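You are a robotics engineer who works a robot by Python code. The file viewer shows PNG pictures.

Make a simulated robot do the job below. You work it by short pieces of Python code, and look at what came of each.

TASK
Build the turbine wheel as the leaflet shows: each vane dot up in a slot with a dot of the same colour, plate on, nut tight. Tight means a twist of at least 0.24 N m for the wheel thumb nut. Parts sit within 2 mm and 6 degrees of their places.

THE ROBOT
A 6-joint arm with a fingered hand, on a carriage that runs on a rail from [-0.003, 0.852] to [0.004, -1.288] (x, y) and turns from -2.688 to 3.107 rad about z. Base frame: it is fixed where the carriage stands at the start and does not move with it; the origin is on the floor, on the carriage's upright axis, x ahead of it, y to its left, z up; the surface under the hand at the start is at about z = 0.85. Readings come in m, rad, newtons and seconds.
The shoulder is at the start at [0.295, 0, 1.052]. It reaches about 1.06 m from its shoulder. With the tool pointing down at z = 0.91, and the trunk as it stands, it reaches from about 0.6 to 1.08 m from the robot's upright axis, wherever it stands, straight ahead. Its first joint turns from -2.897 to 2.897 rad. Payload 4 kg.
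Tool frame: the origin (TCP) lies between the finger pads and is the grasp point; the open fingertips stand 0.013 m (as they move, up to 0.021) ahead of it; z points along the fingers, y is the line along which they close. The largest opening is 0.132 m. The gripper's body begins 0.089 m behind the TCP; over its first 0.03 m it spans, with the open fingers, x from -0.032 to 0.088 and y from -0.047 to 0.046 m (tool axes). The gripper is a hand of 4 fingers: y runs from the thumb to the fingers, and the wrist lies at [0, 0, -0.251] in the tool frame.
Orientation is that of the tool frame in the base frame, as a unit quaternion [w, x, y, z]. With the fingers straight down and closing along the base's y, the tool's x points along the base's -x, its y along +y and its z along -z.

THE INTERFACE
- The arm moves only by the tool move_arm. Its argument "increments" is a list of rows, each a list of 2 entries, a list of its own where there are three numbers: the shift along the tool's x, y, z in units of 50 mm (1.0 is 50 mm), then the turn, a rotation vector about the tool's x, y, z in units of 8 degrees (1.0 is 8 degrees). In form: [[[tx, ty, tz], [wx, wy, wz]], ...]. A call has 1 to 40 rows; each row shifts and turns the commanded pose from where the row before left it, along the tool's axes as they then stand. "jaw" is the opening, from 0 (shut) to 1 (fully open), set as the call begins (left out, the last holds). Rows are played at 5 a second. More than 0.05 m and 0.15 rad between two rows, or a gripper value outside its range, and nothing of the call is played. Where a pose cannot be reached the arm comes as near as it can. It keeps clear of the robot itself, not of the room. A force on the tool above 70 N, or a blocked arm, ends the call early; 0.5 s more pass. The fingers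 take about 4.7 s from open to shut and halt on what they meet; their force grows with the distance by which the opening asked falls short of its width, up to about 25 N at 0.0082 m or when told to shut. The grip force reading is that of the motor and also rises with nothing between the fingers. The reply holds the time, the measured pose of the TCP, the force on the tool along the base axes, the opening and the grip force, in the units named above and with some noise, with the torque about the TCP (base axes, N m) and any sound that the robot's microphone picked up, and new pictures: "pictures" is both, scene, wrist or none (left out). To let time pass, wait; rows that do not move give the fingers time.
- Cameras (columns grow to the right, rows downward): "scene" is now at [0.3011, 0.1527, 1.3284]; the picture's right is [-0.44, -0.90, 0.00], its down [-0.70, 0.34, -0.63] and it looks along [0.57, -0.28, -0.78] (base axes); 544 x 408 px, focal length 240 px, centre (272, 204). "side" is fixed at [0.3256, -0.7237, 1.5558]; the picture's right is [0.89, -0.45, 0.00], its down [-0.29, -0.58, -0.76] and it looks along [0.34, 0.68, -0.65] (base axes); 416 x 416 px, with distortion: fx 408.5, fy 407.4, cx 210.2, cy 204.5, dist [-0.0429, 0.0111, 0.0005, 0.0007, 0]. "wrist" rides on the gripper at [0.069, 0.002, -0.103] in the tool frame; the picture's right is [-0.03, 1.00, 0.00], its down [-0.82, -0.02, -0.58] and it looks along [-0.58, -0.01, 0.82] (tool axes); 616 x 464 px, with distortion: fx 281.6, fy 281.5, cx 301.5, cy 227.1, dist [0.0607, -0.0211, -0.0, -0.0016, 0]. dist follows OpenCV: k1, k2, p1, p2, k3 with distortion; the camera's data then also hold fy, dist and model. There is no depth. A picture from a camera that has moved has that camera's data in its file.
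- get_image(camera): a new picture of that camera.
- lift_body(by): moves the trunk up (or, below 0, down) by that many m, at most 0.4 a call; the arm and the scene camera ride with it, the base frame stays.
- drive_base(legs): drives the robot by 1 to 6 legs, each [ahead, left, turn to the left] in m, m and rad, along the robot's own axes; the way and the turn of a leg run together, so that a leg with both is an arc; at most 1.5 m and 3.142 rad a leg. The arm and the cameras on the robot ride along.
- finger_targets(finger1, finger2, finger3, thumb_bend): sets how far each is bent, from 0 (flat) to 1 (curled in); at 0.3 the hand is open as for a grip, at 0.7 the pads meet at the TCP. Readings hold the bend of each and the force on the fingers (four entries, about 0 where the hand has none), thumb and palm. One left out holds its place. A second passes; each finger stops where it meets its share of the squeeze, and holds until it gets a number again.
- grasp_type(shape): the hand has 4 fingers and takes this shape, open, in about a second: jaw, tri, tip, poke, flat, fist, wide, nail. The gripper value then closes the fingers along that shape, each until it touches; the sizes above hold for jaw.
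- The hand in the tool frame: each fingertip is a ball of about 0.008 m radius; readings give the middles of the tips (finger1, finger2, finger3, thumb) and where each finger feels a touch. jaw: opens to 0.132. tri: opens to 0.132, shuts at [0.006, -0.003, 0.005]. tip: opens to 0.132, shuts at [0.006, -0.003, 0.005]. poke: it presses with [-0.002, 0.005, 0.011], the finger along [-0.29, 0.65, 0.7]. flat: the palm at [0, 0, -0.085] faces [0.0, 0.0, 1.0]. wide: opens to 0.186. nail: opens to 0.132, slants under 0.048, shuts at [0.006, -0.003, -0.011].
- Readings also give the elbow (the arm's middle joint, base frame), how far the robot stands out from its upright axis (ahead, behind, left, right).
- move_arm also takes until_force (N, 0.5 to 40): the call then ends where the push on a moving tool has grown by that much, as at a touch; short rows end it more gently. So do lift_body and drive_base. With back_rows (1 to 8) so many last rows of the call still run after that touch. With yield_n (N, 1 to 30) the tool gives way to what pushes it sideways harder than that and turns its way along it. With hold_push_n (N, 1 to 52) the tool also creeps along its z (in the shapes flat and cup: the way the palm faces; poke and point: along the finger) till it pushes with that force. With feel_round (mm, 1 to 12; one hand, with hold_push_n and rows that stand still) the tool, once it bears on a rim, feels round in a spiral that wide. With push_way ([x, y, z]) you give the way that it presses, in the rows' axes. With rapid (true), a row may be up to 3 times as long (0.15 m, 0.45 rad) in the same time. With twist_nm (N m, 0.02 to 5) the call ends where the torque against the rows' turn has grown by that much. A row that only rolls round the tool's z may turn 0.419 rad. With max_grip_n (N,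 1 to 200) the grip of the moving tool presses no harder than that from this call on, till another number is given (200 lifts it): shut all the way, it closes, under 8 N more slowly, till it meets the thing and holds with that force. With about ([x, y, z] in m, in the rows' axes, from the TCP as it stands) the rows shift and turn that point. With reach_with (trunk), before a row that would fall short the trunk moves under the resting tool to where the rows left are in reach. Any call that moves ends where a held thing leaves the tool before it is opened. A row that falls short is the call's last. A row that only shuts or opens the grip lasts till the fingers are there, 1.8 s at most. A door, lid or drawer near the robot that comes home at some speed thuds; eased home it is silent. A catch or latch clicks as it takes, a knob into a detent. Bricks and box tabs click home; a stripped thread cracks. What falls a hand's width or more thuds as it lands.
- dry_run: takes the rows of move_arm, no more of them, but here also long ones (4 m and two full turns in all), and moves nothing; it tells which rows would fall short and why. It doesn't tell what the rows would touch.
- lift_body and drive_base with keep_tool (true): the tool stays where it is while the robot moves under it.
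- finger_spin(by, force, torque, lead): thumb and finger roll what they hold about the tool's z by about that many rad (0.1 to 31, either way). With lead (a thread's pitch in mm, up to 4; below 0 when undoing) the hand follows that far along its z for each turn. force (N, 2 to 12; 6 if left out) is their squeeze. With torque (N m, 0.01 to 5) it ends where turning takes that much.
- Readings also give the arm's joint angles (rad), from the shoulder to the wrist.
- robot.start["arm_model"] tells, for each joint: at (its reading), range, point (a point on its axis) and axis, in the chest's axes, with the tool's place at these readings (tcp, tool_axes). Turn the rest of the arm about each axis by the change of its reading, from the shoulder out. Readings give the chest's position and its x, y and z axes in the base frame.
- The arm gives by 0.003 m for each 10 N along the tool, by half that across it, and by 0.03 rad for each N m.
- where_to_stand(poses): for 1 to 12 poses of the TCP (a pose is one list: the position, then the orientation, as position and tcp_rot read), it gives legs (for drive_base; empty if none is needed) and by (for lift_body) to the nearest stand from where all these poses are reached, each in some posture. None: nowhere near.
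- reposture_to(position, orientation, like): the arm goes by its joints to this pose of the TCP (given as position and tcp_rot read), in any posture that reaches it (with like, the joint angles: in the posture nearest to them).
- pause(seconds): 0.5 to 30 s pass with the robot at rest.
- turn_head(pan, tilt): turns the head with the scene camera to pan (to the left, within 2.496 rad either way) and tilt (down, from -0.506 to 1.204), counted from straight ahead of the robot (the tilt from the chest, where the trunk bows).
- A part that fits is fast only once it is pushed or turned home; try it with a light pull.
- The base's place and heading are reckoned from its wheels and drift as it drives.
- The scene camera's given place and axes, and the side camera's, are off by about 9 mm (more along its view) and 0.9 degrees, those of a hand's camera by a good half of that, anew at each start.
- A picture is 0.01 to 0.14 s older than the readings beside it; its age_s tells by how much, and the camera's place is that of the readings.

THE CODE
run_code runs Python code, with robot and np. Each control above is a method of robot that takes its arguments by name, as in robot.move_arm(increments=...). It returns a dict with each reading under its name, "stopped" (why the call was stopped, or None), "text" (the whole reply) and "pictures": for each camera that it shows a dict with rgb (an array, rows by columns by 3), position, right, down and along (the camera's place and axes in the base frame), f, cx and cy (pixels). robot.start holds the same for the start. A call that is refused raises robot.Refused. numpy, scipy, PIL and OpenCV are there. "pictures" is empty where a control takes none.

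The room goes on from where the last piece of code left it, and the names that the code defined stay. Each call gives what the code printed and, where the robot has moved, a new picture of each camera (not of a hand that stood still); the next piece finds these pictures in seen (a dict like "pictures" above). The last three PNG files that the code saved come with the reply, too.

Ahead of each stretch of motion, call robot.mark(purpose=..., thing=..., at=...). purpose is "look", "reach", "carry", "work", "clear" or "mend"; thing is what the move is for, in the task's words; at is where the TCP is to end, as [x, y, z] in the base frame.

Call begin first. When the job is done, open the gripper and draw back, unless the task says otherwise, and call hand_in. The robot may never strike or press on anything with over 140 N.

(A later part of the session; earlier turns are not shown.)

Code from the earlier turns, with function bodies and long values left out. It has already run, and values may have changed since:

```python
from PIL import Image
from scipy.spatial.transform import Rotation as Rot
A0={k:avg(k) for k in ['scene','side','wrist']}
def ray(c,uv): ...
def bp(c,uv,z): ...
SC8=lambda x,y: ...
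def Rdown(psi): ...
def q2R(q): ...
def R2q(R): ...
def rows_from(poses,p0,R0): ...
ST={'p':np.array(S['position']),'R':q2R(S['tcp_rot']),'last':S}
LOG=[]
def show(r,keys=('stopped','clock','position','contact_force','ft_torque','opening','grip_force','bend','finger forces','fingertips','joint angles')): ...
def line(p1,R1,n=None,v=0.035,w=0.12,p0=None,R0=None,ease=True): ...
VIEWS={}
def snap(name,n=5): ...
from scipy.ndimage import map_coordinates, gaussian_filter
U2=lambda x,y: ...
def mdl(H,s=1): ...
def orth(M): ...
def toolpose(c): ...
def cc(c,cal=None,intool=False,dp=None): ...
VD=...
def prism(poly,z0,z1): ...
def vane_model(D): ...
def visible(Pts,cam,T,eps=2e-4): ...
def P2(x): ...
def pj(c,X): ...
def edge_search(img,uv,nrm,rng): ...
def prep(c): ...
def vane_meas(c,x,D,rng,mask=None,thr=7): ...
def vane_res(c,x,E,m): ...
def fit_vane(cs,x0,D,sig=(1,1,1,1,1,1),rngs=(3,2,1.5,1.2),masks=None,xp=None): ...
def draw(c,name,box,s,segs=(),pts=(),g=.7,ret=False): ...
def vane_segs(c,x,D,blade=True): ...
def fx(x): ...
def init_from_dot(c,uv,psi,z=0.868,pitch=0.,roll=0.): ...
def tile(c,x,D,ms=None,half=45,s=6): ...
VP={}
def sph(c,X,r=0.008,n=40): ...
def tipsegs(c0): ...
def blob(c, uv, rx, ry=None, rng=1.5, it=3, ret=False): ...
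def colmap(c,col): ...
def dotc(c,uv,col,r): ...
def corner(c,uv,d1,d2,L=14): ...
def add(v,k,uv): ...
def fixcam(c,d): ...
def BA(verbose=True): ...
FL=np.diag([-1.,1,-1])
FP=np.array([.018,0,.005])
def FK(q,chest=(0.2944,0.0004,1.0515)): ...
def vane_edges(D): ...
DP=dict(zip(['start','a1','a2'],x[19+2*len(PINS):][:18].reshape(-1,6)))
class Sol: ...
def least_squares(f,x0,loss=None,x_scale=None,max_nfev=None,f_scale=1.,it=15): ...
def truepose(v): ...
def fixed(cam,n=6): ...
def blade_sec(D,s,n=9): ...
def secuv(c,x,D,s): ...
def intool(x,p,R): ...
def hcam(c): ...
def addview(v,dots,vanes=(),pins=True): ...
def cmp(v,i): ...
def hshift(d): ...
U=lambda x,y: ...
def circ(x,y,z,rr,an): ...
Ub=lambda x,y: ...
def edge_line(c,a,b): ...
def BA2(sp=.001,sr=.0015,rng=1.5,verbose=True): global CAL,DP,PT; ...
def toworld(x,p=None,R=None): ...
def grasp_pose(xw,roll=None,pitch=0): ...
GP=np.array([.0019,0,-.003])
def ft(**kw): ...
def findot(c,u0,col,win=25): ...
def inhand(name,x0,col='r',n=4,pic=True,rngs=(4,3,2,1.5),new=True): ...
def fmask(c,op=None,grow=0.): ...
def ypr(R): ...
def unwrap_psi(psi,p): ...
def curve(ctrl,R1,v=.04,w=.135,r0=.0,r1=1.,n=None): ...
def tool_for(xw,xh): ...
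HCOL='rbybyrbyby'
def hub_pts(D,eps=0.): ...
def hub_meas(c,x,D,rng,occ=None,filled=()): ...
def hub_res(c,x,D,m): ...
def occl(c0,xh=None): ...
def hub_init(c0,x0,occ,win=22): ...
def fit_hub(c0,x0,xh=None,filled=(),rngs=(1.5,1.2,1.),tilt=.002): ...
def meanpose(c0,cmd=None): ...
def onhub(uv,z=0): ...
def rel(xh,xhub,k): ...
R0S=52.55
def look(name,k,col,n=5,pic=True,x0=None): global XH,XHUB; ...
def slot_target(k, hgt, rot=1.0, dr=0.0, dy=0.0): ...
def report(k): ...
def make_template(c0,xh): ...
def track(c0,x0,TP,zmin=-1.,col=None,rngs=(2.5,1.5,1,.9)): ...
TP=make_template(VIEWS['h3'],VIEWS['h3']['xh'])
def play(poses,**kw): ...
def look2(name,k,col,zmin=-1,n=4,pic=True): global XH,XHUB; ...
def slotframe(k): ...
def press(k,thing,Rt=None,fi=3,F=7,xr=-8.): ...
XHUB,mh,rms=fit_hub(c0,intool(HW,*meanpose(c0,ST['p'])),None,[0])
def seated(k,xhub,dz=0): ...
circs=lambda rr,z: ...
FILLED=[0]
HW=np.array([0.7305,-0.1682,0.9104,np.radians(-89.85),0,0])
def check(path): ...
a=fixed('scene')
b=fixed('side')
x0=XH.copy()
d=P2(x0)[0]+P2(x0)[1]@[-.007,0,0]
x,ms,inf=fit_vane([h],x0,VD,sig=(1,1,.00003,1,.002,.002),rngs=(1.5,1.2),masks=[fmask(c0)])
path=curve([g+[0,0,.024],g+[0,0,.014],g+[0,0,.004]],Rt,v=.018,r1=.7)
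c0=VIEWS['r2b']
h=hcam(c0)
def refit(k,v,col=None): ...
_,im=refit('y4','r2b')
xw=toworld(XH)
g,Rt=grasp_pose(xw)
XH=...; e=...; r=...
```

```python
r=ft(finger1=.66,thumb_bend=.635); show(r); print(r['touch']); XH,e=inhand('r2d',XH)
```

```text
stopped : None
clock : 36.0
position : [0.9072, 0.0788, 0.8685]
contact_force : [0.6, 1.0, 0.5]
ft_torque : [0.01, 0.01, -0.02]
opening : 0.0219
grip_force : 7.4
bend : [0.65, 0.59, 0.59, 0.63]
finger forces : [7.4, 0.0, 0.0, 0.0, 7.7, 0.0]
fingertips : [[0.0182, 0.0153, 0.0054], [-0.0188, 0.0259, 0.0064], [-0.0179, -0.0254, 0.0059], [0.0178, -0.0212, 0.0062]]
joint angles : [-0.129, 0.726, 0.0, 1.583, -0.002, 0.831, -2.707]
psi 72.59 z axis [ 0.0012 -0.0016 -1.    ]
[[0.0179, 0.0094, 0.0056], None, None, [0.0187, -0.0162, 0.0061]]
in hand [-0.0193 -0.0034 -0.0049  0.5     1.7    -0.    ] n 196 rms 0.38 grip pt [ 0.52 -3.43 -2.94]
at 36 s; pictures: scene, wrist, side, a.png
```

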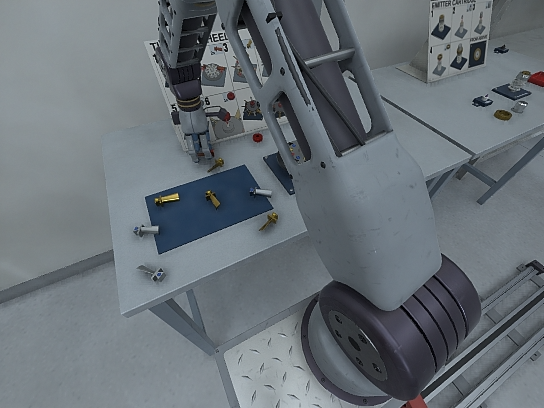

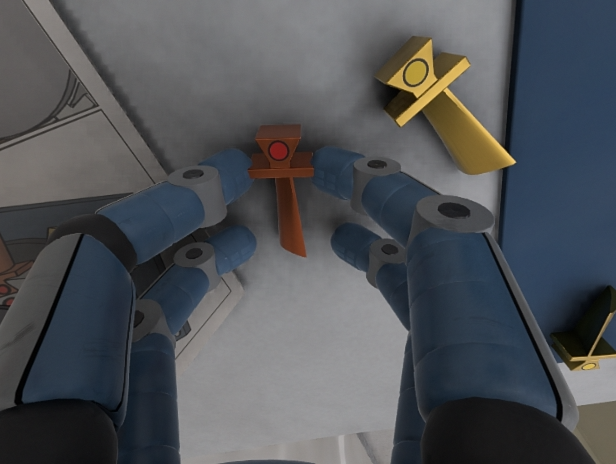

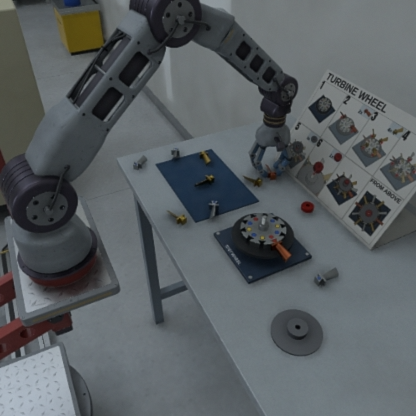

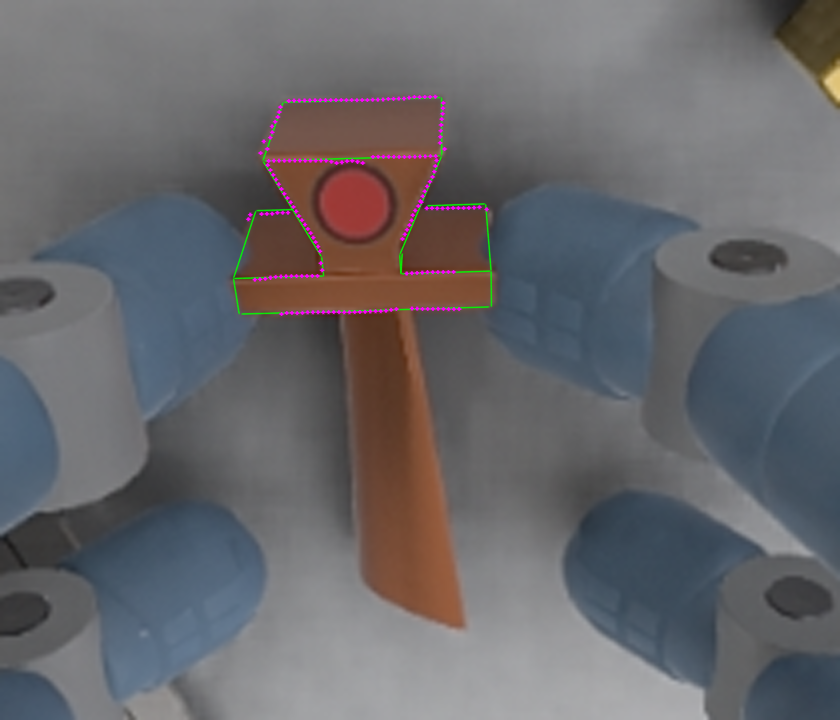

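```python
from scipy.special import erf
def ring_fit(c,x,r1=3.3,r2=3.85,free=False,rmax=4.5):
    p,R=P2(x); d0=p+R@[-VD['xd']/1000,0,.0001]; u0=pj(c,d0)[0]; L0=np.linalg.norm(d0-c['position']); hw=int(281*.0065/((d0-c['position'])@c['along']))+4
    xs,ys=np.meshgrid(np.arange(int(u0[0])-hw,int(u0[0])+hw+1),np.arange(int(u0[1])-hw,int(u0[1])+hw+1)); uv=np.c_[xs.ravel(),ys.ravel()]; uv=uv[(uv[:,1]>=0)&(uv[:,0]>=0)&(uv[:,0]<616)&(uv[:,1]<464)]
    I=c['flt'][uv[:,1],uv[:,0]]; rs=[ray(c,uv+o)@R for o in([0,0],[.1,0],[0,.1])]
    def geo(y):
        ce=c['position']+ray(c,u0+y[:2])[0]*(L0+y[2]/1000); o=R.T@(c['position']-ce); Q=[(o+d*(-o[2]/d[:,2])[:,None])[:,:2]*1000 for d in rs]; rho=[np.hypot(*q.T) for q in Q]
        return ce,Q[0],rho[0],np.hypot(rho[1]-rho[0],rho[2]-rho[0])*10+1e-6
    y=np.array([0,0,0,.7,r2])
    for it in range(3):
        ce,Q,rho,gr=geo(y); k=(rho<rmax)&(rho>1.8)&(Q[:,0]>-3.2)
        def f(y):
            ce,Q,rho,gr=geo(y); Q,rho,gr=Q[k],rho[k],gr[k]; a=.5+.5*erf((r1-rho)/gr/y[3]/1.414); b=.5+.5*erf((rho-y[4])/gr/y[3]/1.414)
            A=np.c_[a,1-a-b,b,b*Q[:,0],b*Q[:,1]]; co=np.linalg.lstsq(A,I[k],rcond=None)[0]; f.co=co
            return np.r_[((A@co-I[k])@np.array([[.3,.6,.1],[.1,-.1,0],[0,-.1,.1]]).T).ravel(),(y[4]-r2)*(1 if free else 1e4),(y[3]-.7)*5]
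        s=least_squares(f,y,it=6); y=s.x
    return geo(y)[0],y,np.sqrt(np.mean(s.fun[:-2:3]**2)),f.co[:3].round()
for v in('a5','a6','a6b','a7','h1','h2','h3','h4','h5','h6','r2a','r2b','r2c','r2d'):
    c0=VIEWS[v]; h=hcam(c0)
    if 'xh' not in c0: continue
    x=VIEWS['h3']['xh'] if v=='h4' else c0['xh']
    ce,y,rm,co=ring_fit(h,x); ce2,y2,rm2,_=ring_fit(h,x,free=True); print(v,'edge dot',(1000*(P2(x)[0]+P2(x)[1]@[-.007,0,0])).round(1),'ring',(1000*ce).round(1),y.round(2),round(rm,1),'| free',(1000*ce2[2]).round(1),y2[3:].round(2),round(rm2,1),co[1])
for k,v in [('r1','a2'),('r1','a3'),('y2','a2'),('y2','a3'),('y3','a1')]:
    ce,y,rm,co=ring_fit(cc(VIEWS[v],dp=DP[v]),VP[k]); print(k,v,y.round(2),round(rm,1),co[1])
```

```text
a7 edge dot [-27.    4.2  -0.3] ring [-26.2   4.2  -1.7] [-0.07  0.51  1.65  0.56  3.85] 2.3 | free -3.6 [0.41 4.02] 2.1 [33. 13. 12.]
h1 edge dot [-27.    6.6  -0.7] ring [-26.7   6.6  -0.7] [0.14 0.59 0.16 0.62 3.85] 2.3 | free -3.0 [0.44 4.02] 2.2 [28. 14. 13.]
h2 edge dot [-27.1   6.6  -0.3] ring [-26.7   6.7  -0.6] [0.2  0.58 0.56 0.6  3.85] 2.2 | free -2.9 [0.44 4.01] 2.1 [33. 17. 15.]
h3 edge dot [-27.1   6.6  -0.4] ring [-26.8   6.7  -0.5] [0.12 0.54 0.22 0.6  3.85] 2.2 | free -2.7 [0.44 4.01] 2.1 [32. 16. 14.]
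h4 edge dot [-27.1   6.6  -0.4] ring [-26.8   6.7  -0.4] [0.12 0.55 0.21 0.6  3.85] 2.2 | free -2.8 [0.43 4.02] 2.0 [33. 17. 14.]
h5 edge dot [-26.4   6.5  -1.3] ring [-26.4   6.6  -0.4] [ 0.33  0.53 -0.78  0.62  3.85] 2.1 | free -2.7 [0.46 4.02] 2.0 [32. 16. 14.]
h6 edge dot [-26.7   6.6  -0.1] ring [-26.5   6.7   0.1] [ 0.12  0.51 -0.03  0.58  3.85] 2.2 | free -1.6 [0.48 3.97] 2.1 [37. 18. 15.]
r2a edge dot [ 21.1  15.7 -27.3] ring [ 22.5  15.9 -28.9] [0.14 0.21 2.17 0.54 3.85] 2.2 | free -8.2 [0.37 2.62] 4.0 [51. 18. 10.]
r2b edge dot [-24.3   0.5  -9.3] ring [-24.2   0.4  -9.3] [-0.15  0.11  0.15  0.56  3.85] 2.2 | free -11.7 [0.41 4.  ] 2.1 [36. 16. 14.]
r2c edge dot [-27.4  -0.3  -3. ] ring [-27.7  -0.2  -2.4] [ 0.12 -0.42 -0.68  0.58  3.85] 2.2 | free -4.7 [0.39 4.03] 2.0 [32. 15. 14.]
r2d edge dot [-26.3  -3.5  -4.7] ring [-27.1  -3.5  -2.8] [-0.43 -0.51 -1.99  0.57  3.85] 1.9 | free -5.1 [0.39 4.02] 1.6 [30. 14. 13.]
r1 a2 [0.07 0.43 1.34 0.52 3.85] 2.4 [39. 11.  9.]
r1 a3 [0.21 0.58 1.1  0.54 3.85] 2.5 [35. 13. 12.]
y2 a2 [-0.57  0.36  3.59  0.5   3.85] 6.4 [ 52.  33. -10.]
y2 a3 [-0.56  0.54  2.01  0.5   3.85] 7.0 [47. 30. -4.]
y3 a1 [0.04 0.15 4.13 0.48 3.85] 6.6 [ 40.  21. -25.]
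at 36 s; pictures: none, as the robot has not moved
```

```python
def ring_fit(c,x,r1=3.3,r2=3.85,free=False,rmax=4.5,gm=1.,sg=.6,xd=None,cut=-3.2):
    p,R=P2(x); d0=p+R@[-(VD['xd'] if xd is None else xd)/1000,0,.0001]; u0=pj(c,d0)[0]; L0=np.linalg.norm(d0-c['position']); hw=int(281*(rmax*1.5/1000)/((d0-c['position'])@c['along']))+4
    xs,ys=np.meshgrid(np.arange(int(u0[0])-hw,int(u0[0])+hw+1),np.arange(int(u0[1])-hw,int(u0[1])+hw+1)); uv=np.c_[xs.ravel(),ys.ravel()]; uv=uv[(uv[:,1]>=0)&(uv[:,0]>=0)&(uv[:,0]<616)&(uv[:,1]<464)]
    I=128*(c['flt'][uv[:,1],uv[:,0]]/128.)**gm/gm; rs=[ray(c,uv+o)@R for o in([0,0],[.1,0],[0,.1])]
    def geo(y):
        ce=c['position']+ray(c,u0+y[:2])[0]*(L0+y[2]/1000); o=R.T@(c['position']-ce); Q=[(o+d*(-o[2]/d[:,2])[:,None])[:,:2]*1000 for d in rs]; rho=[np.hypot(*q.T) for q in Q]
        return ce,Q[0],rho[0],np.hypot(rho[1]-rho[0],rho[2]-rho[0])*10+1e-6
    y=np.array([0,0,0,sg,r2])
    for it in range(3):
        ce,Q,rho,gr=geo(y); k=(rho<rmax)&(rho>r1-1.5)&(Q[:,0]>cut)&(Q[:,0]<6.5)
        def f(y):
            ce,Q,rho,gr=geo(y); Q,rho,gr=Q[k],rho[k],gr[k]; a=.5+.5*erf((r1-rho)/gr/y[3]/1.414); b=.5+.5*erf((rho-y[4])/gr/y[3]/1.414)
            A=np.c_[a,1-a-b,b,b*Q[:,0],b*Q[:,1]]; co=np.linalg.lstsq(A,I[k],rcond=None)[0]; f.co=co
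            return np.r_[((A@co-I[k])@np.array([.299,.587,.114])).ravel(),(y[4]-r2)*(1 if free else 1e4),(y[3]-sg)*(5 if free else 1e4)]
        s=least_squares(f,y,it=6); y=s.x
    return geo(y)[0],y,np.sqrt(np.mean(s.fun[:-2]**2)),f.co[:3].round()
for gm in(1.,2.2):
  for v in('h3','h8'):
    c0=VIEWS[v];h=hcam(c0); xhub=c0.get('xhub',XHUB)
    for k in(8,9,0,1,2):
        ce,y,rm,co=ring_fit(h,seated(k,xhub),4.6,5.36,True,6.6,gm,xd=R0S-33,cut=-9); L=np.linalg.norm(ce-h['position'])*1000; f=(L-y[2])/L
        print(gm,v,HCOL[k],'r1 %.3f r2 %.3f sig %.2f rms %.1f'%(4.6*f,y[4]*f,y[3],rm),y[:2].round(2),co[1])
```

```text
1.0 h3 b r1 4.392 r2 5.422 sig 0.41 rms 4.5 [0.07 0.2 ] [45. 47. 55.]
1.0 h3 y r1 4.426 r2 5.418 sig 0.45 rms 4.9 [0.03 0.2 ] [33. 29. 19.]
1.0 h3 r r1 4.428 r2 5.410 sig 0.42 rms 3.1 [0.03 0.11] [35. 22. 22.]
1.0 h3 b r1 4.416 r2 5.409 sig 0.42 rms 3.9 [0.09 0.07] [30. 33. 42.]
1.0 h3 y r1 4.408 r2 5.422 sig 0.42 rms 5.8 [0.14 0.11] [45. 41. 30.]
1.0 h8 b r1 4.406 r2 5.417 sig 0.44 rms 4.9 [-0.07  0.2 ] [42. 44. 53.]
1.0 h8 y r1 4.419 r2 5.400 sig 0.46 rms 6.4 [-0.14  0.24] [38. 34. 23.]
1.0 h8 r r1 4.441 r2 5.406 sig 0.45 rms 8.0 [-0.1   0.16] [31. 20. 21.]
1.0 h8 b r1 4.429 r2 5.414 sig 0.43 rms 4.0 [-0.    0.11] [33. 36. 45.]
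1.0 h8 y r1 4.426 r2 5.414 sig 0.44 rms 4.8 [0.08 0.16] [35. 32. 21.]
2.2 h3 b r1 4.350 r2 5.464 sig 0.36 rms 3.5 [0.08 0.21] [ 6.  7. 10.]
2.2 h3 y r1 4.351 r2 5.476 sig 0.38 rms 3.5 [0.01 0.19] [4. 3. 2.]
2.2 h3 r r1 4.315 r2 5.476 sig 0.39 rms 1.5 [0.01 0.1 ] [4. 1. 1.]
2.2 h3 b r1 4.351 r2 5.469 sig 0.36 rms 2.3 [0.09 0.06] [3. 3. 6.]
2.2 h3 y r1 4.352 r2 5.479 sig 0.35 rms 5.1 [0.15 0.09] [7. 6. 4.]
2.2 h8 b r1 4.359 r2 5.467 sig 0.39 rms 3.8 [-0.05  0.24] [6. 6. 9.]
2.2 h8 y r1 4.350 r2 5.466 sig 0.37 rms 5.2 [-0.18  0.24] [5. 4. 2.]
2.2 h8 r r1 4.298 r2 5.486 sig 0.39 rms 4.6 [-0.12  0.09] [4. 1. 2.]
2.2 h8 b r1 4.351 r2 5.480 sig 0.36 rms 2.8 [-0.01  0.14] [4. 4. 7.]
2.2 h8 y r1 4.354 r2 5.470 sig 0.37 rms 3.7 [0.08 0.14] [4. 3. 2.]
at 36 s; pictures: none, as the robot has not moved
```

```python
def ring(c,x): return ring_fit(c,x,3.235,3.94,False,4.55,1.,.43)
def fit_vane2(c,x0,mask=None,sig=(1,1,1),rngs=(3,2,1.5,1.2),ang=None,drop=None):
    x=np.array(x0,float); E=vane_edges(VD); dl=np.array([-VD['xd']/1000,0,.0001]); ang=x[3:].copy() if ang is None else np.array(ang)
    for j,rng in enumerate(rngs):
        ce,y,rm,co=ring(c,x)
        if j==0: x[:3]+=ce-(P2(x)[0]+P2(x)[1]@dl)
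        d=ce-c['position']; d/=np.linalg.norm(d); Wm=(np.eye(3)-np.outer(d,d))/.00002+np.outer(d,d)/.00005
        m=vane_meas(c,x,VD,rng,mask)
        if drop is not None: k=~np.isin(m['idx'],drop); m={a:b[k] for a,b in m.items()}
        def f(y):
            e=vane_res(c,y,E,m)/.4; return np.r_[e*f.w,Wm@(P2(y)[0]+P2(y)[1]@dl-ce),(y[3:]-ang)/np.array(sig)]
        f.w=1.
        for i in range(4):
            x=least_squares(f,x,it=3).x; e=vane_res(c,x,E,m)/.4; f.w=(1+e*e)**-.4
    return x,m,dict(n=len(e),rms=.4*np.sqrt(np.mean(e**2)),ring=rm)
def findot(c,u0,col,win=25,rad=None):
    im=c['flt']; R_,G,B=im[...,0]+8,im[...,1]+8,im[...,2]+8
    m={'r':(R_/G>1.9)&(B/G>.82)&(R_>100),'b':(B-R_>55)&(B>120)&(B-G>40),'y':(G/R_>.8)&(B/G<.55)&(G>130)}[col].astype(np.float32)
    m=gaussian_filter(m,4); x0,y0=np.maximum((u0-win).astype(int),0); sub=m[y0:y0+2*win,x0:x0+2*win]; j,i=np.unravel_index(sub.argmax(),sub.shape)
    return np.array([x0+i,y0+j],float),sub.max()
def findring(c,x,win=25):
    p,R=P2(x); t=np.linspace(0,2*np.pi,24,endpoint=False); Y=c['flt']@[.299,.587,.114]; g=np.arange(-win,win+.1,.5); DX,DY=np.meshgrid(g,g); best=None
    for sc in(.96,1,1.04):
        v=[]
        for rr in(2.6,3.6,4.35):
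            u=pj(c,np.c_[-VD['xd']+sc*rr*np.cos(t),sc*rr*np.sin(t),0*t]/1000@R.T+p); v.append(map_coordinates(Y,[DY[...,None]+u[:,1],DX[...,None]+u[:,0]],order=1,mode='nearest'))
        s=np.sqrt(np.clip(np.minimum(v[0],v[2]+10)-v[1],0,60)).mean(-1); i=np.unravel_index(s.argmax(),s.shape)
        if best is None or s[i]>best[1]: best=(np.array([DX[i],DY[i]]),s[i])
    return pj(c,p+R@[-VD['xd']/1000,0,0])[0]+best[0],best[1]
def inhand(name,x0,n=4,pic=True,new=True,win=25,**kw):
    c=snap(name,n) if new else VIEWS[name]; prep(c); h=hcam(c); x0=np.array(x0)
    d=P2(x0)[0]+P2(x0)[1]@[-.007,0,0]; u,sc=findring(h,x0,win); assert sc>3.2,('no dot',sc); x0[:3]+=bp(h,u,d[2])-d
    x,m,inf=fit_vane2(h,x0,fmask(c),**kw)
    e=1000*(P2(x)[0]+P2(x)[1]@GP-FL@FP); print(name,'in hand',fx(x),'n',inf['n'],'rms %.2f ring %.1f sc %.1f'%(inf['rms'],inf['ring'],sc),'grip pt',e.round(2)); c['inf']=inf; c['xh']=x
    if pic: draw(h,'a.png',(190,90,400,270),4,vane_segs(h,x,VD,False),[(m['uv'],(255,0,255))])
    return x,e
for v in('h1','h2','h3','r2a','r2b','r2c','r2d'): XH,e=inhand(v,VIEWS[v]['xh'],new=False)
for k,v in [('r1','a2'),('r1','a3'),('y2','a2'),('y2','a3'),('y3','a1')]: print(k,v,ring(cc(VIEWS[v],dp=DP[v]),VP[k])[1].round(2))
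def slotw(k,hgt):
    p,R=P2(HW); a=HW[3]+np.radians(36*k); return np.r_[p+[R0S/1000*np.cos(a),R0S/1000*np.sin(a),.017+hgt/1000],a,0,0]
g,Rt=tool_for(slotw(5,14),XH); p=ST['p']
path=curve([p+[0,0,.085],[.80,.0,.985],[g[0]+.01,g[1]+.025,.985],g+[0,0,.02],g],Rt,r0=.08,r1=.95,w=.24); print(len(path),g,check(path))
```

```text
h1 in hand [-0.0198  0.0064 -0.0017 -2.1     6.3    -9.6   ] n 214 rms 0.34 ring 2.1 sc 5.6 grip pt [-0.3   5.8   0.17]
h2 in hand [-0.0198  0.0064 -0.0017 -1.6     6.8    -9.3   ] n 219 rms 0.35 ring 2.1 sc 5.6 grip pt [-0.31  5.92  0.16]
h3 in hand [-0.0199  0.0064 -0.0016 -1.9     7.     -9.7   ] n 220 rms 0.33 ring 2.1 sc 5.6 grip pt [-0.38  5.86  0.27]
r2a in hand [ 0.0298  0.0163 -0.0297  2.7     0.8    -0.5   ] n 140 rms 0.33 ring 2.2 sc 3.6 grip pt [ 49.66  16.32 -27.74]
r2b in hand [-0.0172  0.0005 -0.0097  0.5     0.3     0.2   ] n 230 rms 0.24 ring 2.1 sc 5.5 grip pt [ 2.73  0.52 -7.74]
r2c in hand [-0.0207 -0.0003 -0.0028 -0.1     0.5     0.1   ] n 248 rms 0.29 ring 2.0 sc 5.8 grip pt [-0.79 -0.27 -0.77]
r2d in hand [-0.02   -0.0035 -0.0033  0.5     0.5     0.5   ] n 210 rms 0.32 ring 1.7 sc 5.4 grip pt [-0.13 -3.41 -1.36]
r1 a2 [0.07 0.42 1.01 0.43 3.94]
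r1 a3 [0.2  0.56 0.94 0.43 3.94]
y2 a2 [-0.55  0.36  4.14  0.43  3.94]
y2 a3 [-0.54  0.54  2.63  0.43  3.94]
y3 a1 [0.05 0.15 3.67 0.43 3.94]
34 [ 0.727  -0.0957  0.9449] True
at 36 s; pictures: scene, wrist, side, a.png
```

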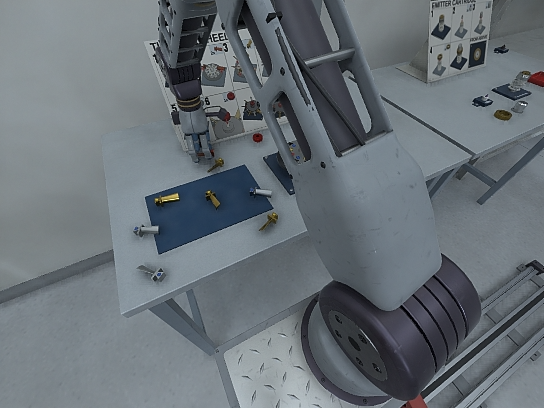

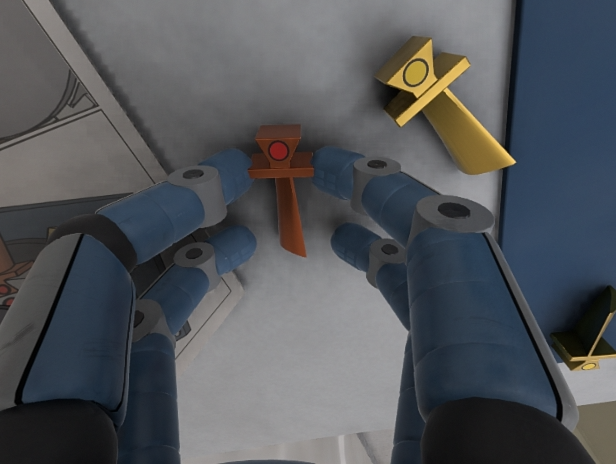

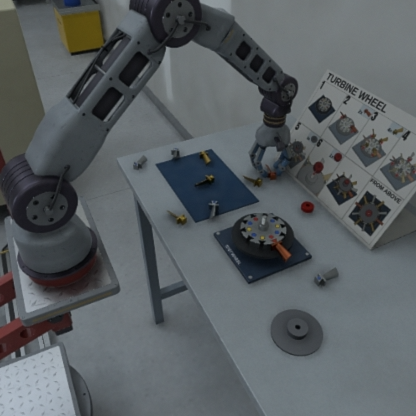

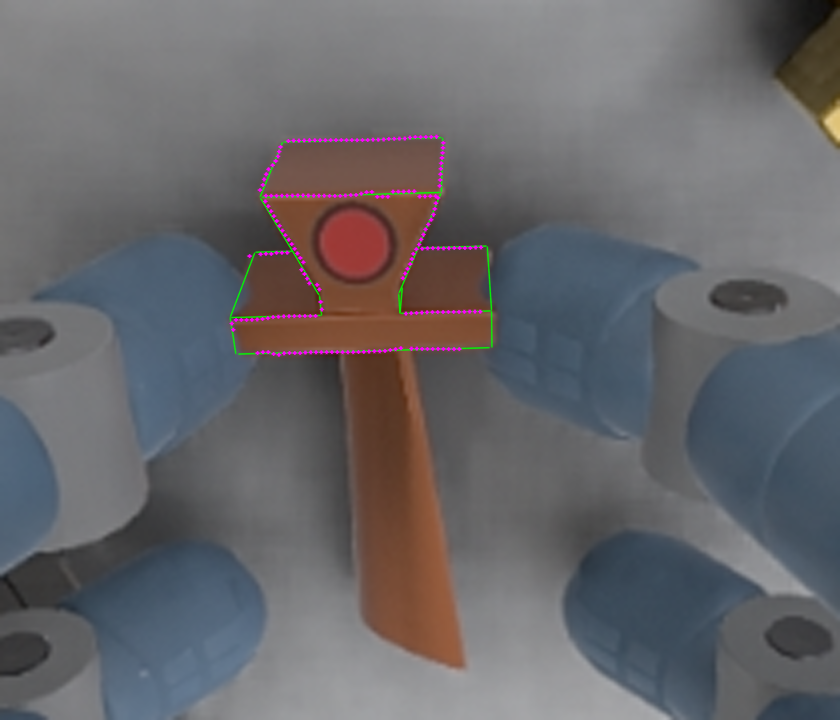

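```python
robot.mark(purpose='carry',thing='second red-dot vane',at=(g-[0,0,.025]).tolist())
r=play(path,rapid=True); show(r)
def look(name,k,n=5,pic=True,**kw):
    global XH,XHUB,TP
    XH,e=inhand(name,XH,n=n,pic=False,**kw); c0=VIEWS[name]; h=hcam(c0)
    XHUB,m,rms=fit_hub(c0,intool(HW,*meanpose(c0,ST['p'])),XH,FILLED); c0['xhub']=XHUB; TP=make_template(c0,XH)
    print('hub rms',round(rms,2),len(m['i']),fx(toworld(XHUB,*meanpose(c0))),'read-cmd',(1000*(meanpose(c0)[0]-ST['p'])).round(1))
    if pic:
        p,R=P2(XH); draw(h,'a.png',(150,0,450,270),4,vane_segs(h,XH,VD,False),[(m['uv'],(0,255,255)),(pj(h,TP[0]@R.T+p),(255,0,255))])
    return report(k)
b=look('r2e',5,rngs=(5,4,3,2,1.5,1.2))
```

```text
stopped : None
clock : 43.2
position : [0.7284, -0.0956, 0.9447]
contact_force : [0.7, 0.3, -0.6]
ft_torque : [-0.01, -0.01, -0.02]
opening : 0.0222
grip_force : 7.2
bend : [0.64, 0.59, 0.59, 0.62]
finger forces : [7.3, 0.0, 0.1, 0.0, 7.3, 0.0]
fingertips : [[0.0182, 0.0153, 0.0054], [-0.0188, 0.0259, 0.0064], [-0.0179, -0.0254, 0.0059], [0.0192, -0.0214, 0.0051]]
joint angles : [0.223, 0.286, 0.0, 2.119, 0.017, 0.731, 2.909]
psi 89.76 z axis [ 0.0071  0.0127 -0.9999]
r2e in hand [-0.0197 -0.0021 -0.003   0.4     4.3    -1.7   ] n 216 rms 0.32 ring 2.0 sc 5.5 grip pt [ 0.01 -2.19 -1.14]
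hub rms 0.16 275 [  0.7305  -0.1647   0.9101 -89.7      0.      -0.1   ] read-cmd [ 0.   0.5 -0.3]
root bottom err [-3.66  0.56 14.7 ] top [-2.59  1.23 31.2 ] ypr [-0.11  3.69 -2.32]
at 43 s; pictures: scene, wrist, side, a.png
```

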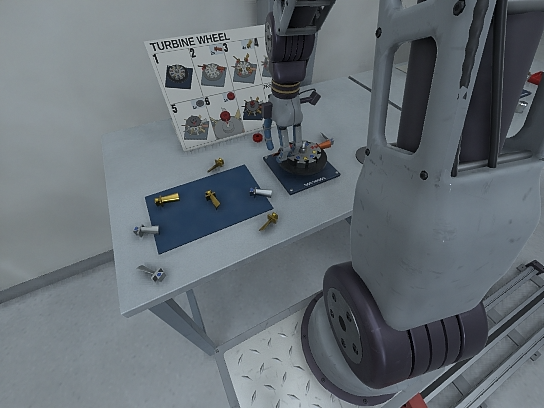

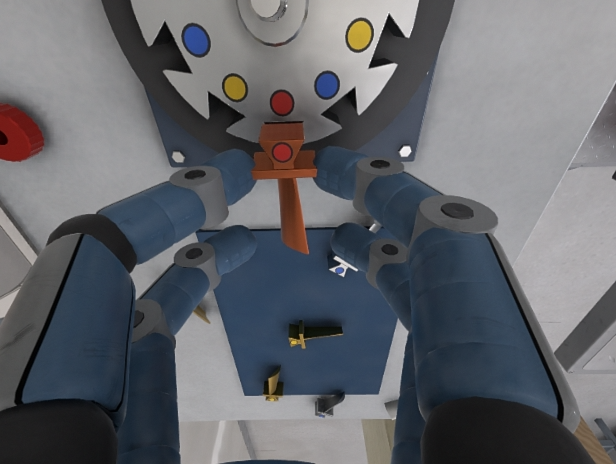

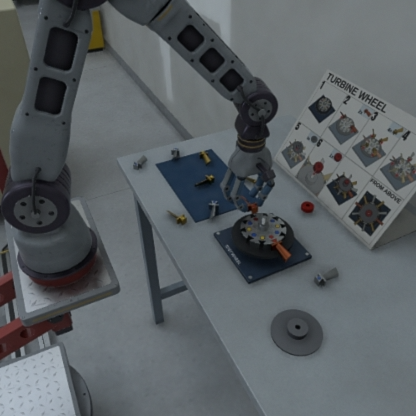

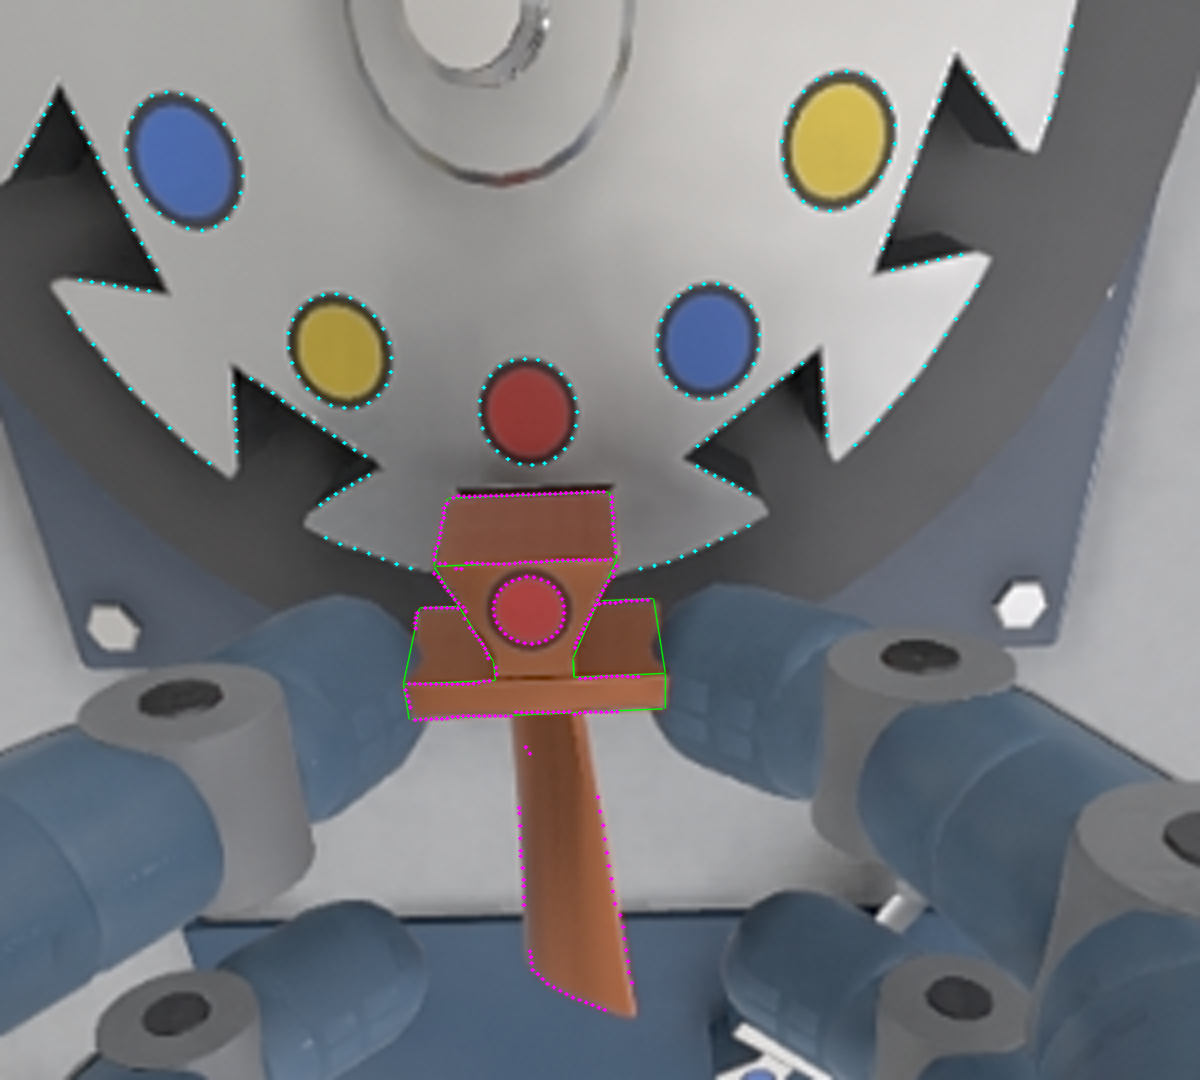

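```python
OFFS=np.array([-.00175,0,0]); HW[:3]=[0.7305,-0.16645,0.9103]
def intool(x,p,R):
    a,A=P2(x); return np.r_[FL@R.T@(a-p)-OFFS,Rot.from_matrix(FL@R.T@A).as_euler('ZYX')]
def toworld(x,p=None,R=None):
    p=ST['p'] if p is None else p; R=ST['R'] if R is None else R
    a,A=P2(x); return np.r_[p+R@FL@(a+OFFS),Rot.from_matrix(R@FL@A).as_euler('ZYX')]
def tool_for(xw,xh):
    p,R=P2(xw); a,A=P2(xh); Hh=R@A.T; return p-Hh@(a+OFFS),Hh@FL
def grasp_pose(xw,pitch=0):
    p,R=P2(xw); y=R[:,1]; xh=np.cross(y,[0,0,1]); xh/=np.linalg.norm(xh); Hh=np.c_[xh,y,np.cross(xh,y)]@Rot.from_euler('y',pitch).as_matrix()
    return p+R@GP-Hh@(FL@FP+OFFS),Hh@FL
def look2(name,k,zmin=-1,n=4,pic=True):
    global XH,XHUB
    c0=snap(name,n); prep(c0); h=hcam(c0); x0=XH.copy(); d=P2(x0)[0]+P2(x0)[1]@[-.007,0,0]; u,sc=findring(h,x0,12); x0[:3]+=bp(h,u,d[2])-d
    ce=ring(h,x0)[0]; x0[:3]+=ce-(P2(x0)[0]+P2(x0)[1]@[-VD['xd']/1000,0,.0001])
    XH,m,rms=track(c0,x0,TP,zmin,None); c0['xh']=XH
    XHUB,mh,rms2=fit_hub(c0,intool(HW,*meanpose(c0,ST['p'])),XH,FILLED); c0['xhub']=XHUB; print(name,fx(XH),round(rms,2),len(m),'hub',round(rms2,2),len(mh['i']))
    if pic: draw(h,'a.png',(200,70,390,270),4,vane_segs(h,XH,VD,False),[(m,(255,0,255)),(mh['uv'],(0,255,255))])
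    return report(k)
g,Rt=slot_target(5,1.8)
r=play(curve([g+[0,0,.009],g+[0,0,.005],g],Rt,n=5,r1=.6)); show(r,('clock','position','contact_force','joint angles','finger forces'))
b=look2('r2f',5,-.015)
```

```text
clock : 44.5
position : [0.7303, -0.0923, 0.9351]
contact_force : [0.0, -0.7, -1.4]
joint angles : [0.244, 0.333, 0.0, 2.084, 0.089, 0.777, 2.836]
finger forces : [7.2, 0.1, 0.0, 0.0, 7.3, 0.0]
psi 89.69 z axis [-0.0338  0.0707 -0.9969]
r2f [-0.0197 -0.0021 -0.003   0.4     4.3    -1.7   ] 0.16 228 hub 0.19 267
root bottom err [ 0.06 -0.94  2.7 ] top [ 0.11 -0.97 19.68] ypr [0.04 0.16 0.11]
at 44 s; pictures: scene, wrist, side, a.png
```

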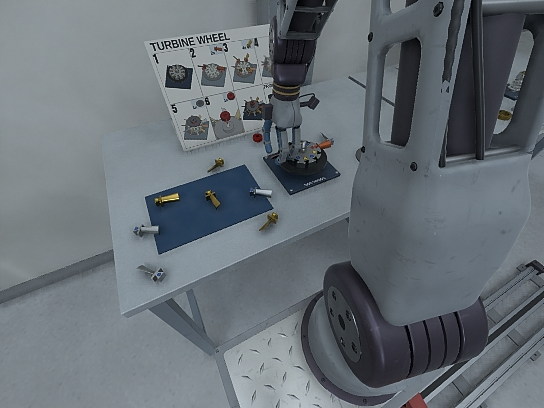

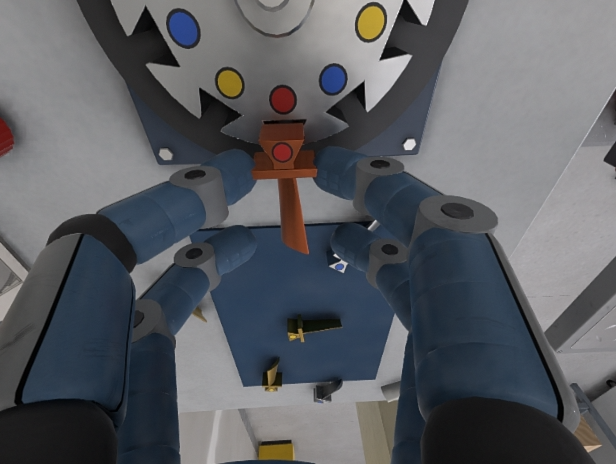

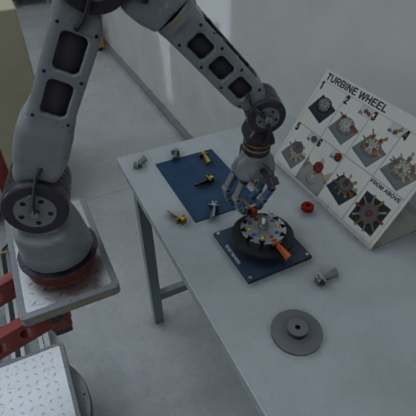

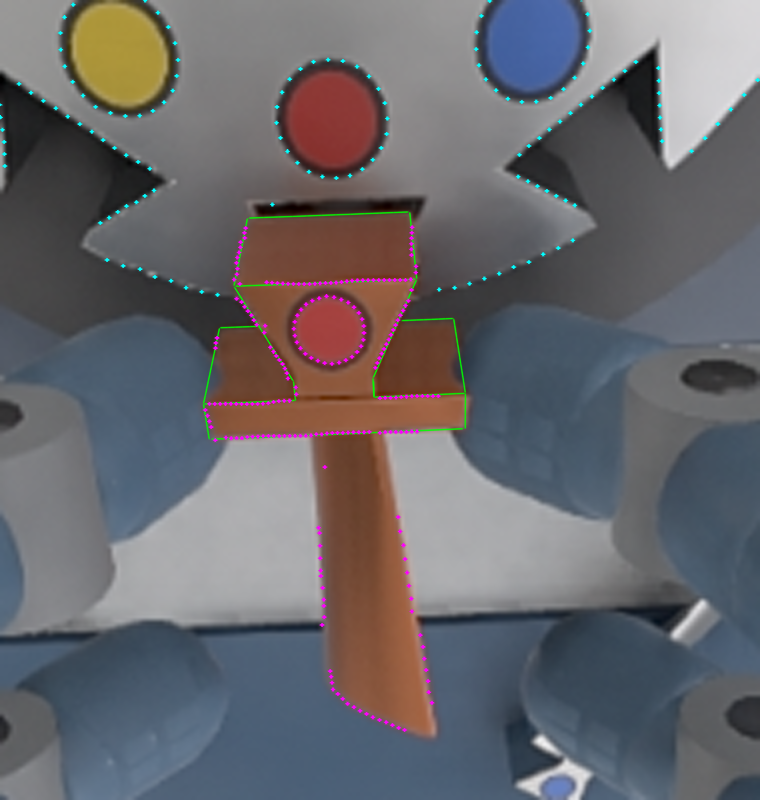

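```python
DR=-.12
def to_mouth(name,k,hgt=.4):
    g,Rt=slot_target(k,hgt,rot=0,dr=DR); dz=ST['p'][2]-g[2]
    r=play([(g+[0,0,dz*.4],Rt),(g,Rt)] if dz>.0012 else [(g,Rt)]); return look2(name,k,-.015)
def insert(name,k,depth=11.,F=3.5,rot=0,gain=.6):
    g,Rt=slot_target(k,0.,rot=rot,dr=DR); g[:2]=ST['p'][:2]+gain*(g[:2]-ST['p'][:2]) if rot==0 else g[:2]; z0=(g[2]-ST['p'][2])*1000
    zs=[z for z in (0.3,1.5,3.5,6,8.5,11) if z0+.3<z<depth-1]+[depth]
    r=play([(g-[0,0,z/1000],Rt) for z in zs],until_force=F); show(r,('clock','contact_force','finger forces','touch'))
    return look2(name,k,-.004)
b=to_mouth('r2g',5)
if abs(b[0]-DR)<.35 and abs(b[1])<.35: b=insert('r2h',5)
```

```text
r2g [-0.0193 -0.002  -0.0028  0.5     5.5    -1.8   ] 0.24 232 hub 0.19 267
root bottom err [-0.54  0.38 -0.46] top [-0.15  0.38 16.38] ypr [0.14 1.32 0.07]
at 45 s; pictures: scene, wrist, side, a.png
```

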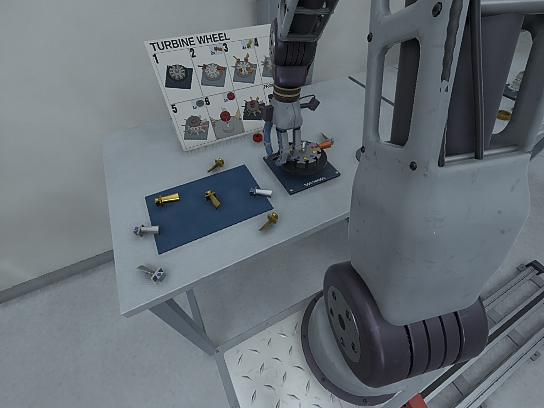

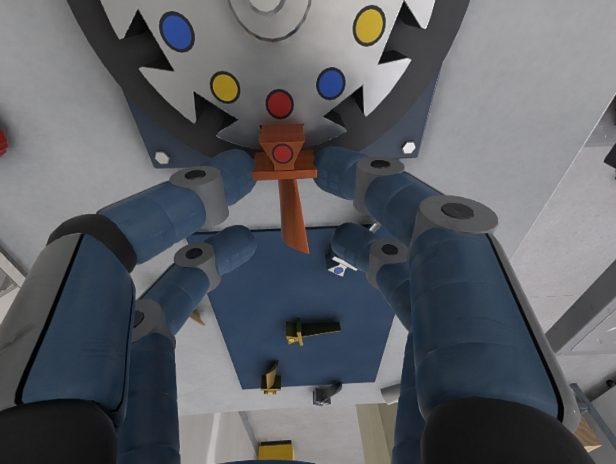

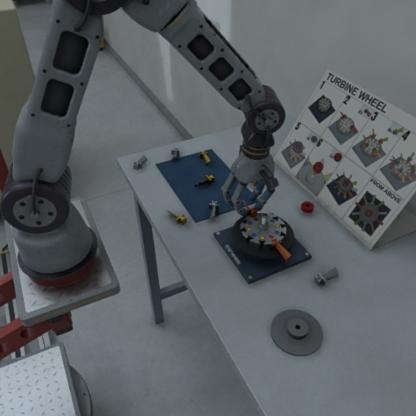

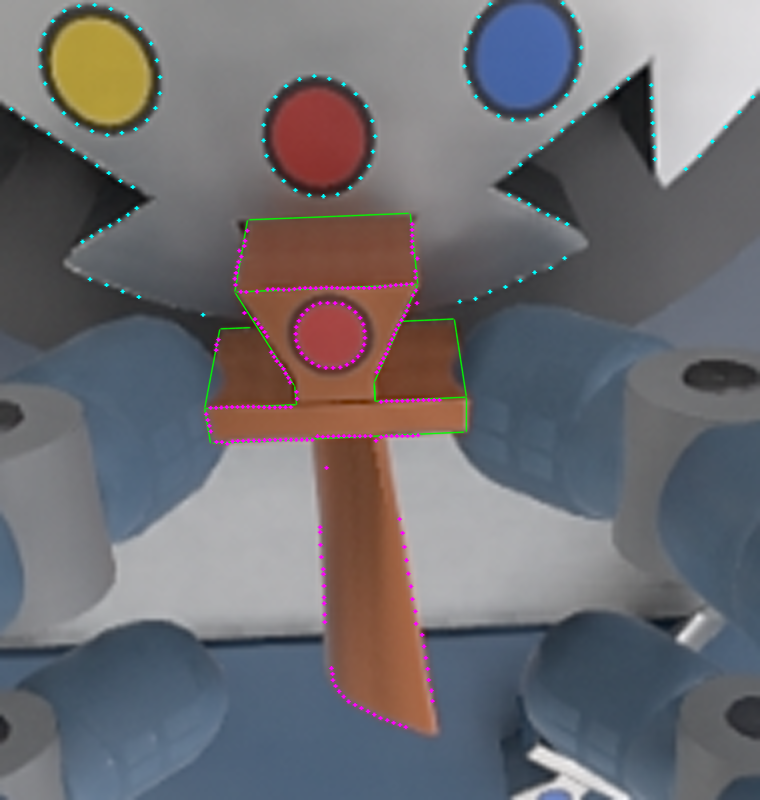

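```python
print(ST['last']['contact_force'],ST['last']['joint angles'])
g,Rt=slot_target(5,-.8,rot=0,dr=DR)
r=play([(g,Rt)]); show(r,('clock','contact_force','joint angles')); b=look2('r2h',5,-.013)
```

```text
[0.4, 1.2, 0.2] [0.246, 0.337, 0.0, 2.087, 0.089, 0.77, 2.834]
clock : 45.7
contact_force : [0.9, 0.2, -1.3]
joint angles : [0.244, 0.337, 0.0, 2.087, 0.089, 0.768, 2.836]
psi 89.69 z axis [-0.0338  0.0707 -0.9969]
r2h [-0.0196 -0.002  -0.003   0.4     4.6    -1.8   ] 0.18 226 hub 0.2 266
root bottom err [-0.44  0.09 -0.39] top [-0.28  0.08 16.55] ypr [-0.01  0.51  0.02]
at 46 s; pictures: scene, wrist, side, a.png
```

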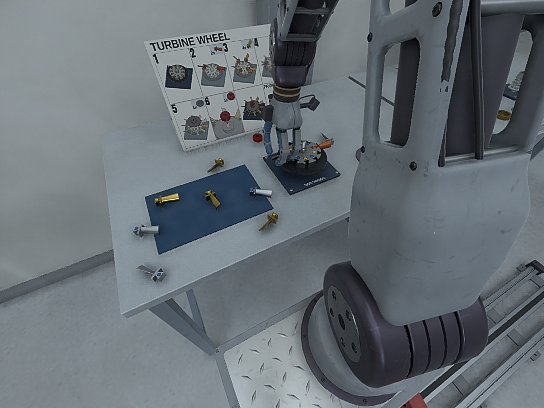

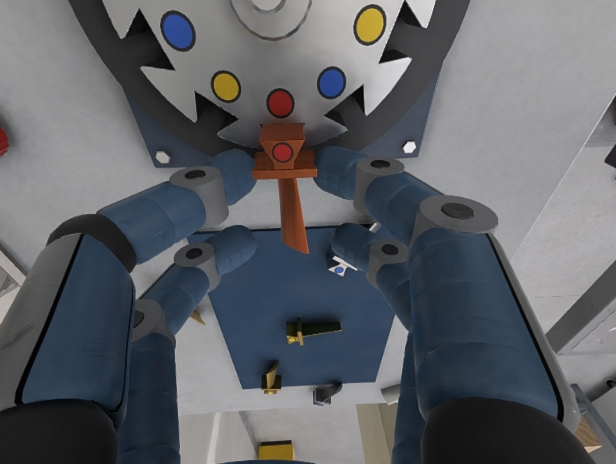

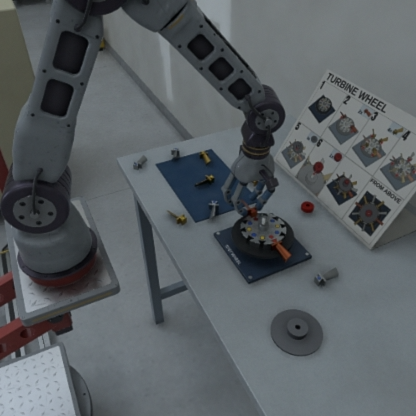

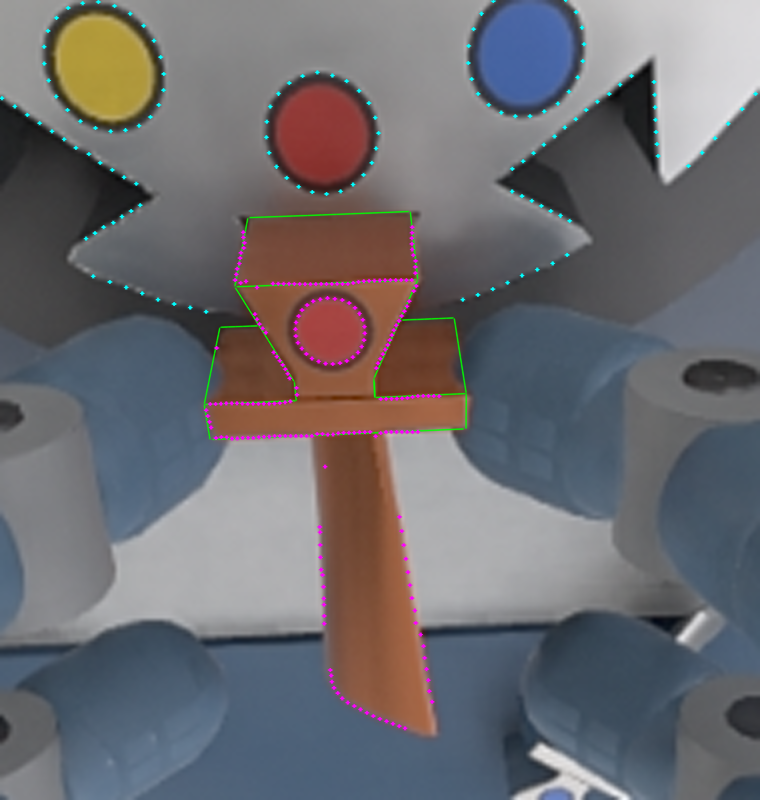

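```python
b=insert('r2i',5,depth=11.5,gain=.5)
```

```text
clock : 47.1
contact_force : [0.4, 0.4, -1.1]
finger forces : [7.4, 0.0, 0.0, 0.1, 7.2, 0.0]
touch : [[0.0181, 0.0112, 0.006], None, None, [0.0191, -0.015, 0.0049]]
psi 89.69 z axis [-0.0338  0.0707 -0.9969]
r2i [-0.0197 -0.002  -0.0029  0.3     4.8    -1.8   ] 0.26 210 hub 0.19 245
root bottom err [  0.11  -0.17 -10.72] top [ 0.32 -0.21  6.19] ypr [-0.09  0.69  0.08]
at 47 s; pictures: scene, wrist, side, a.png
```

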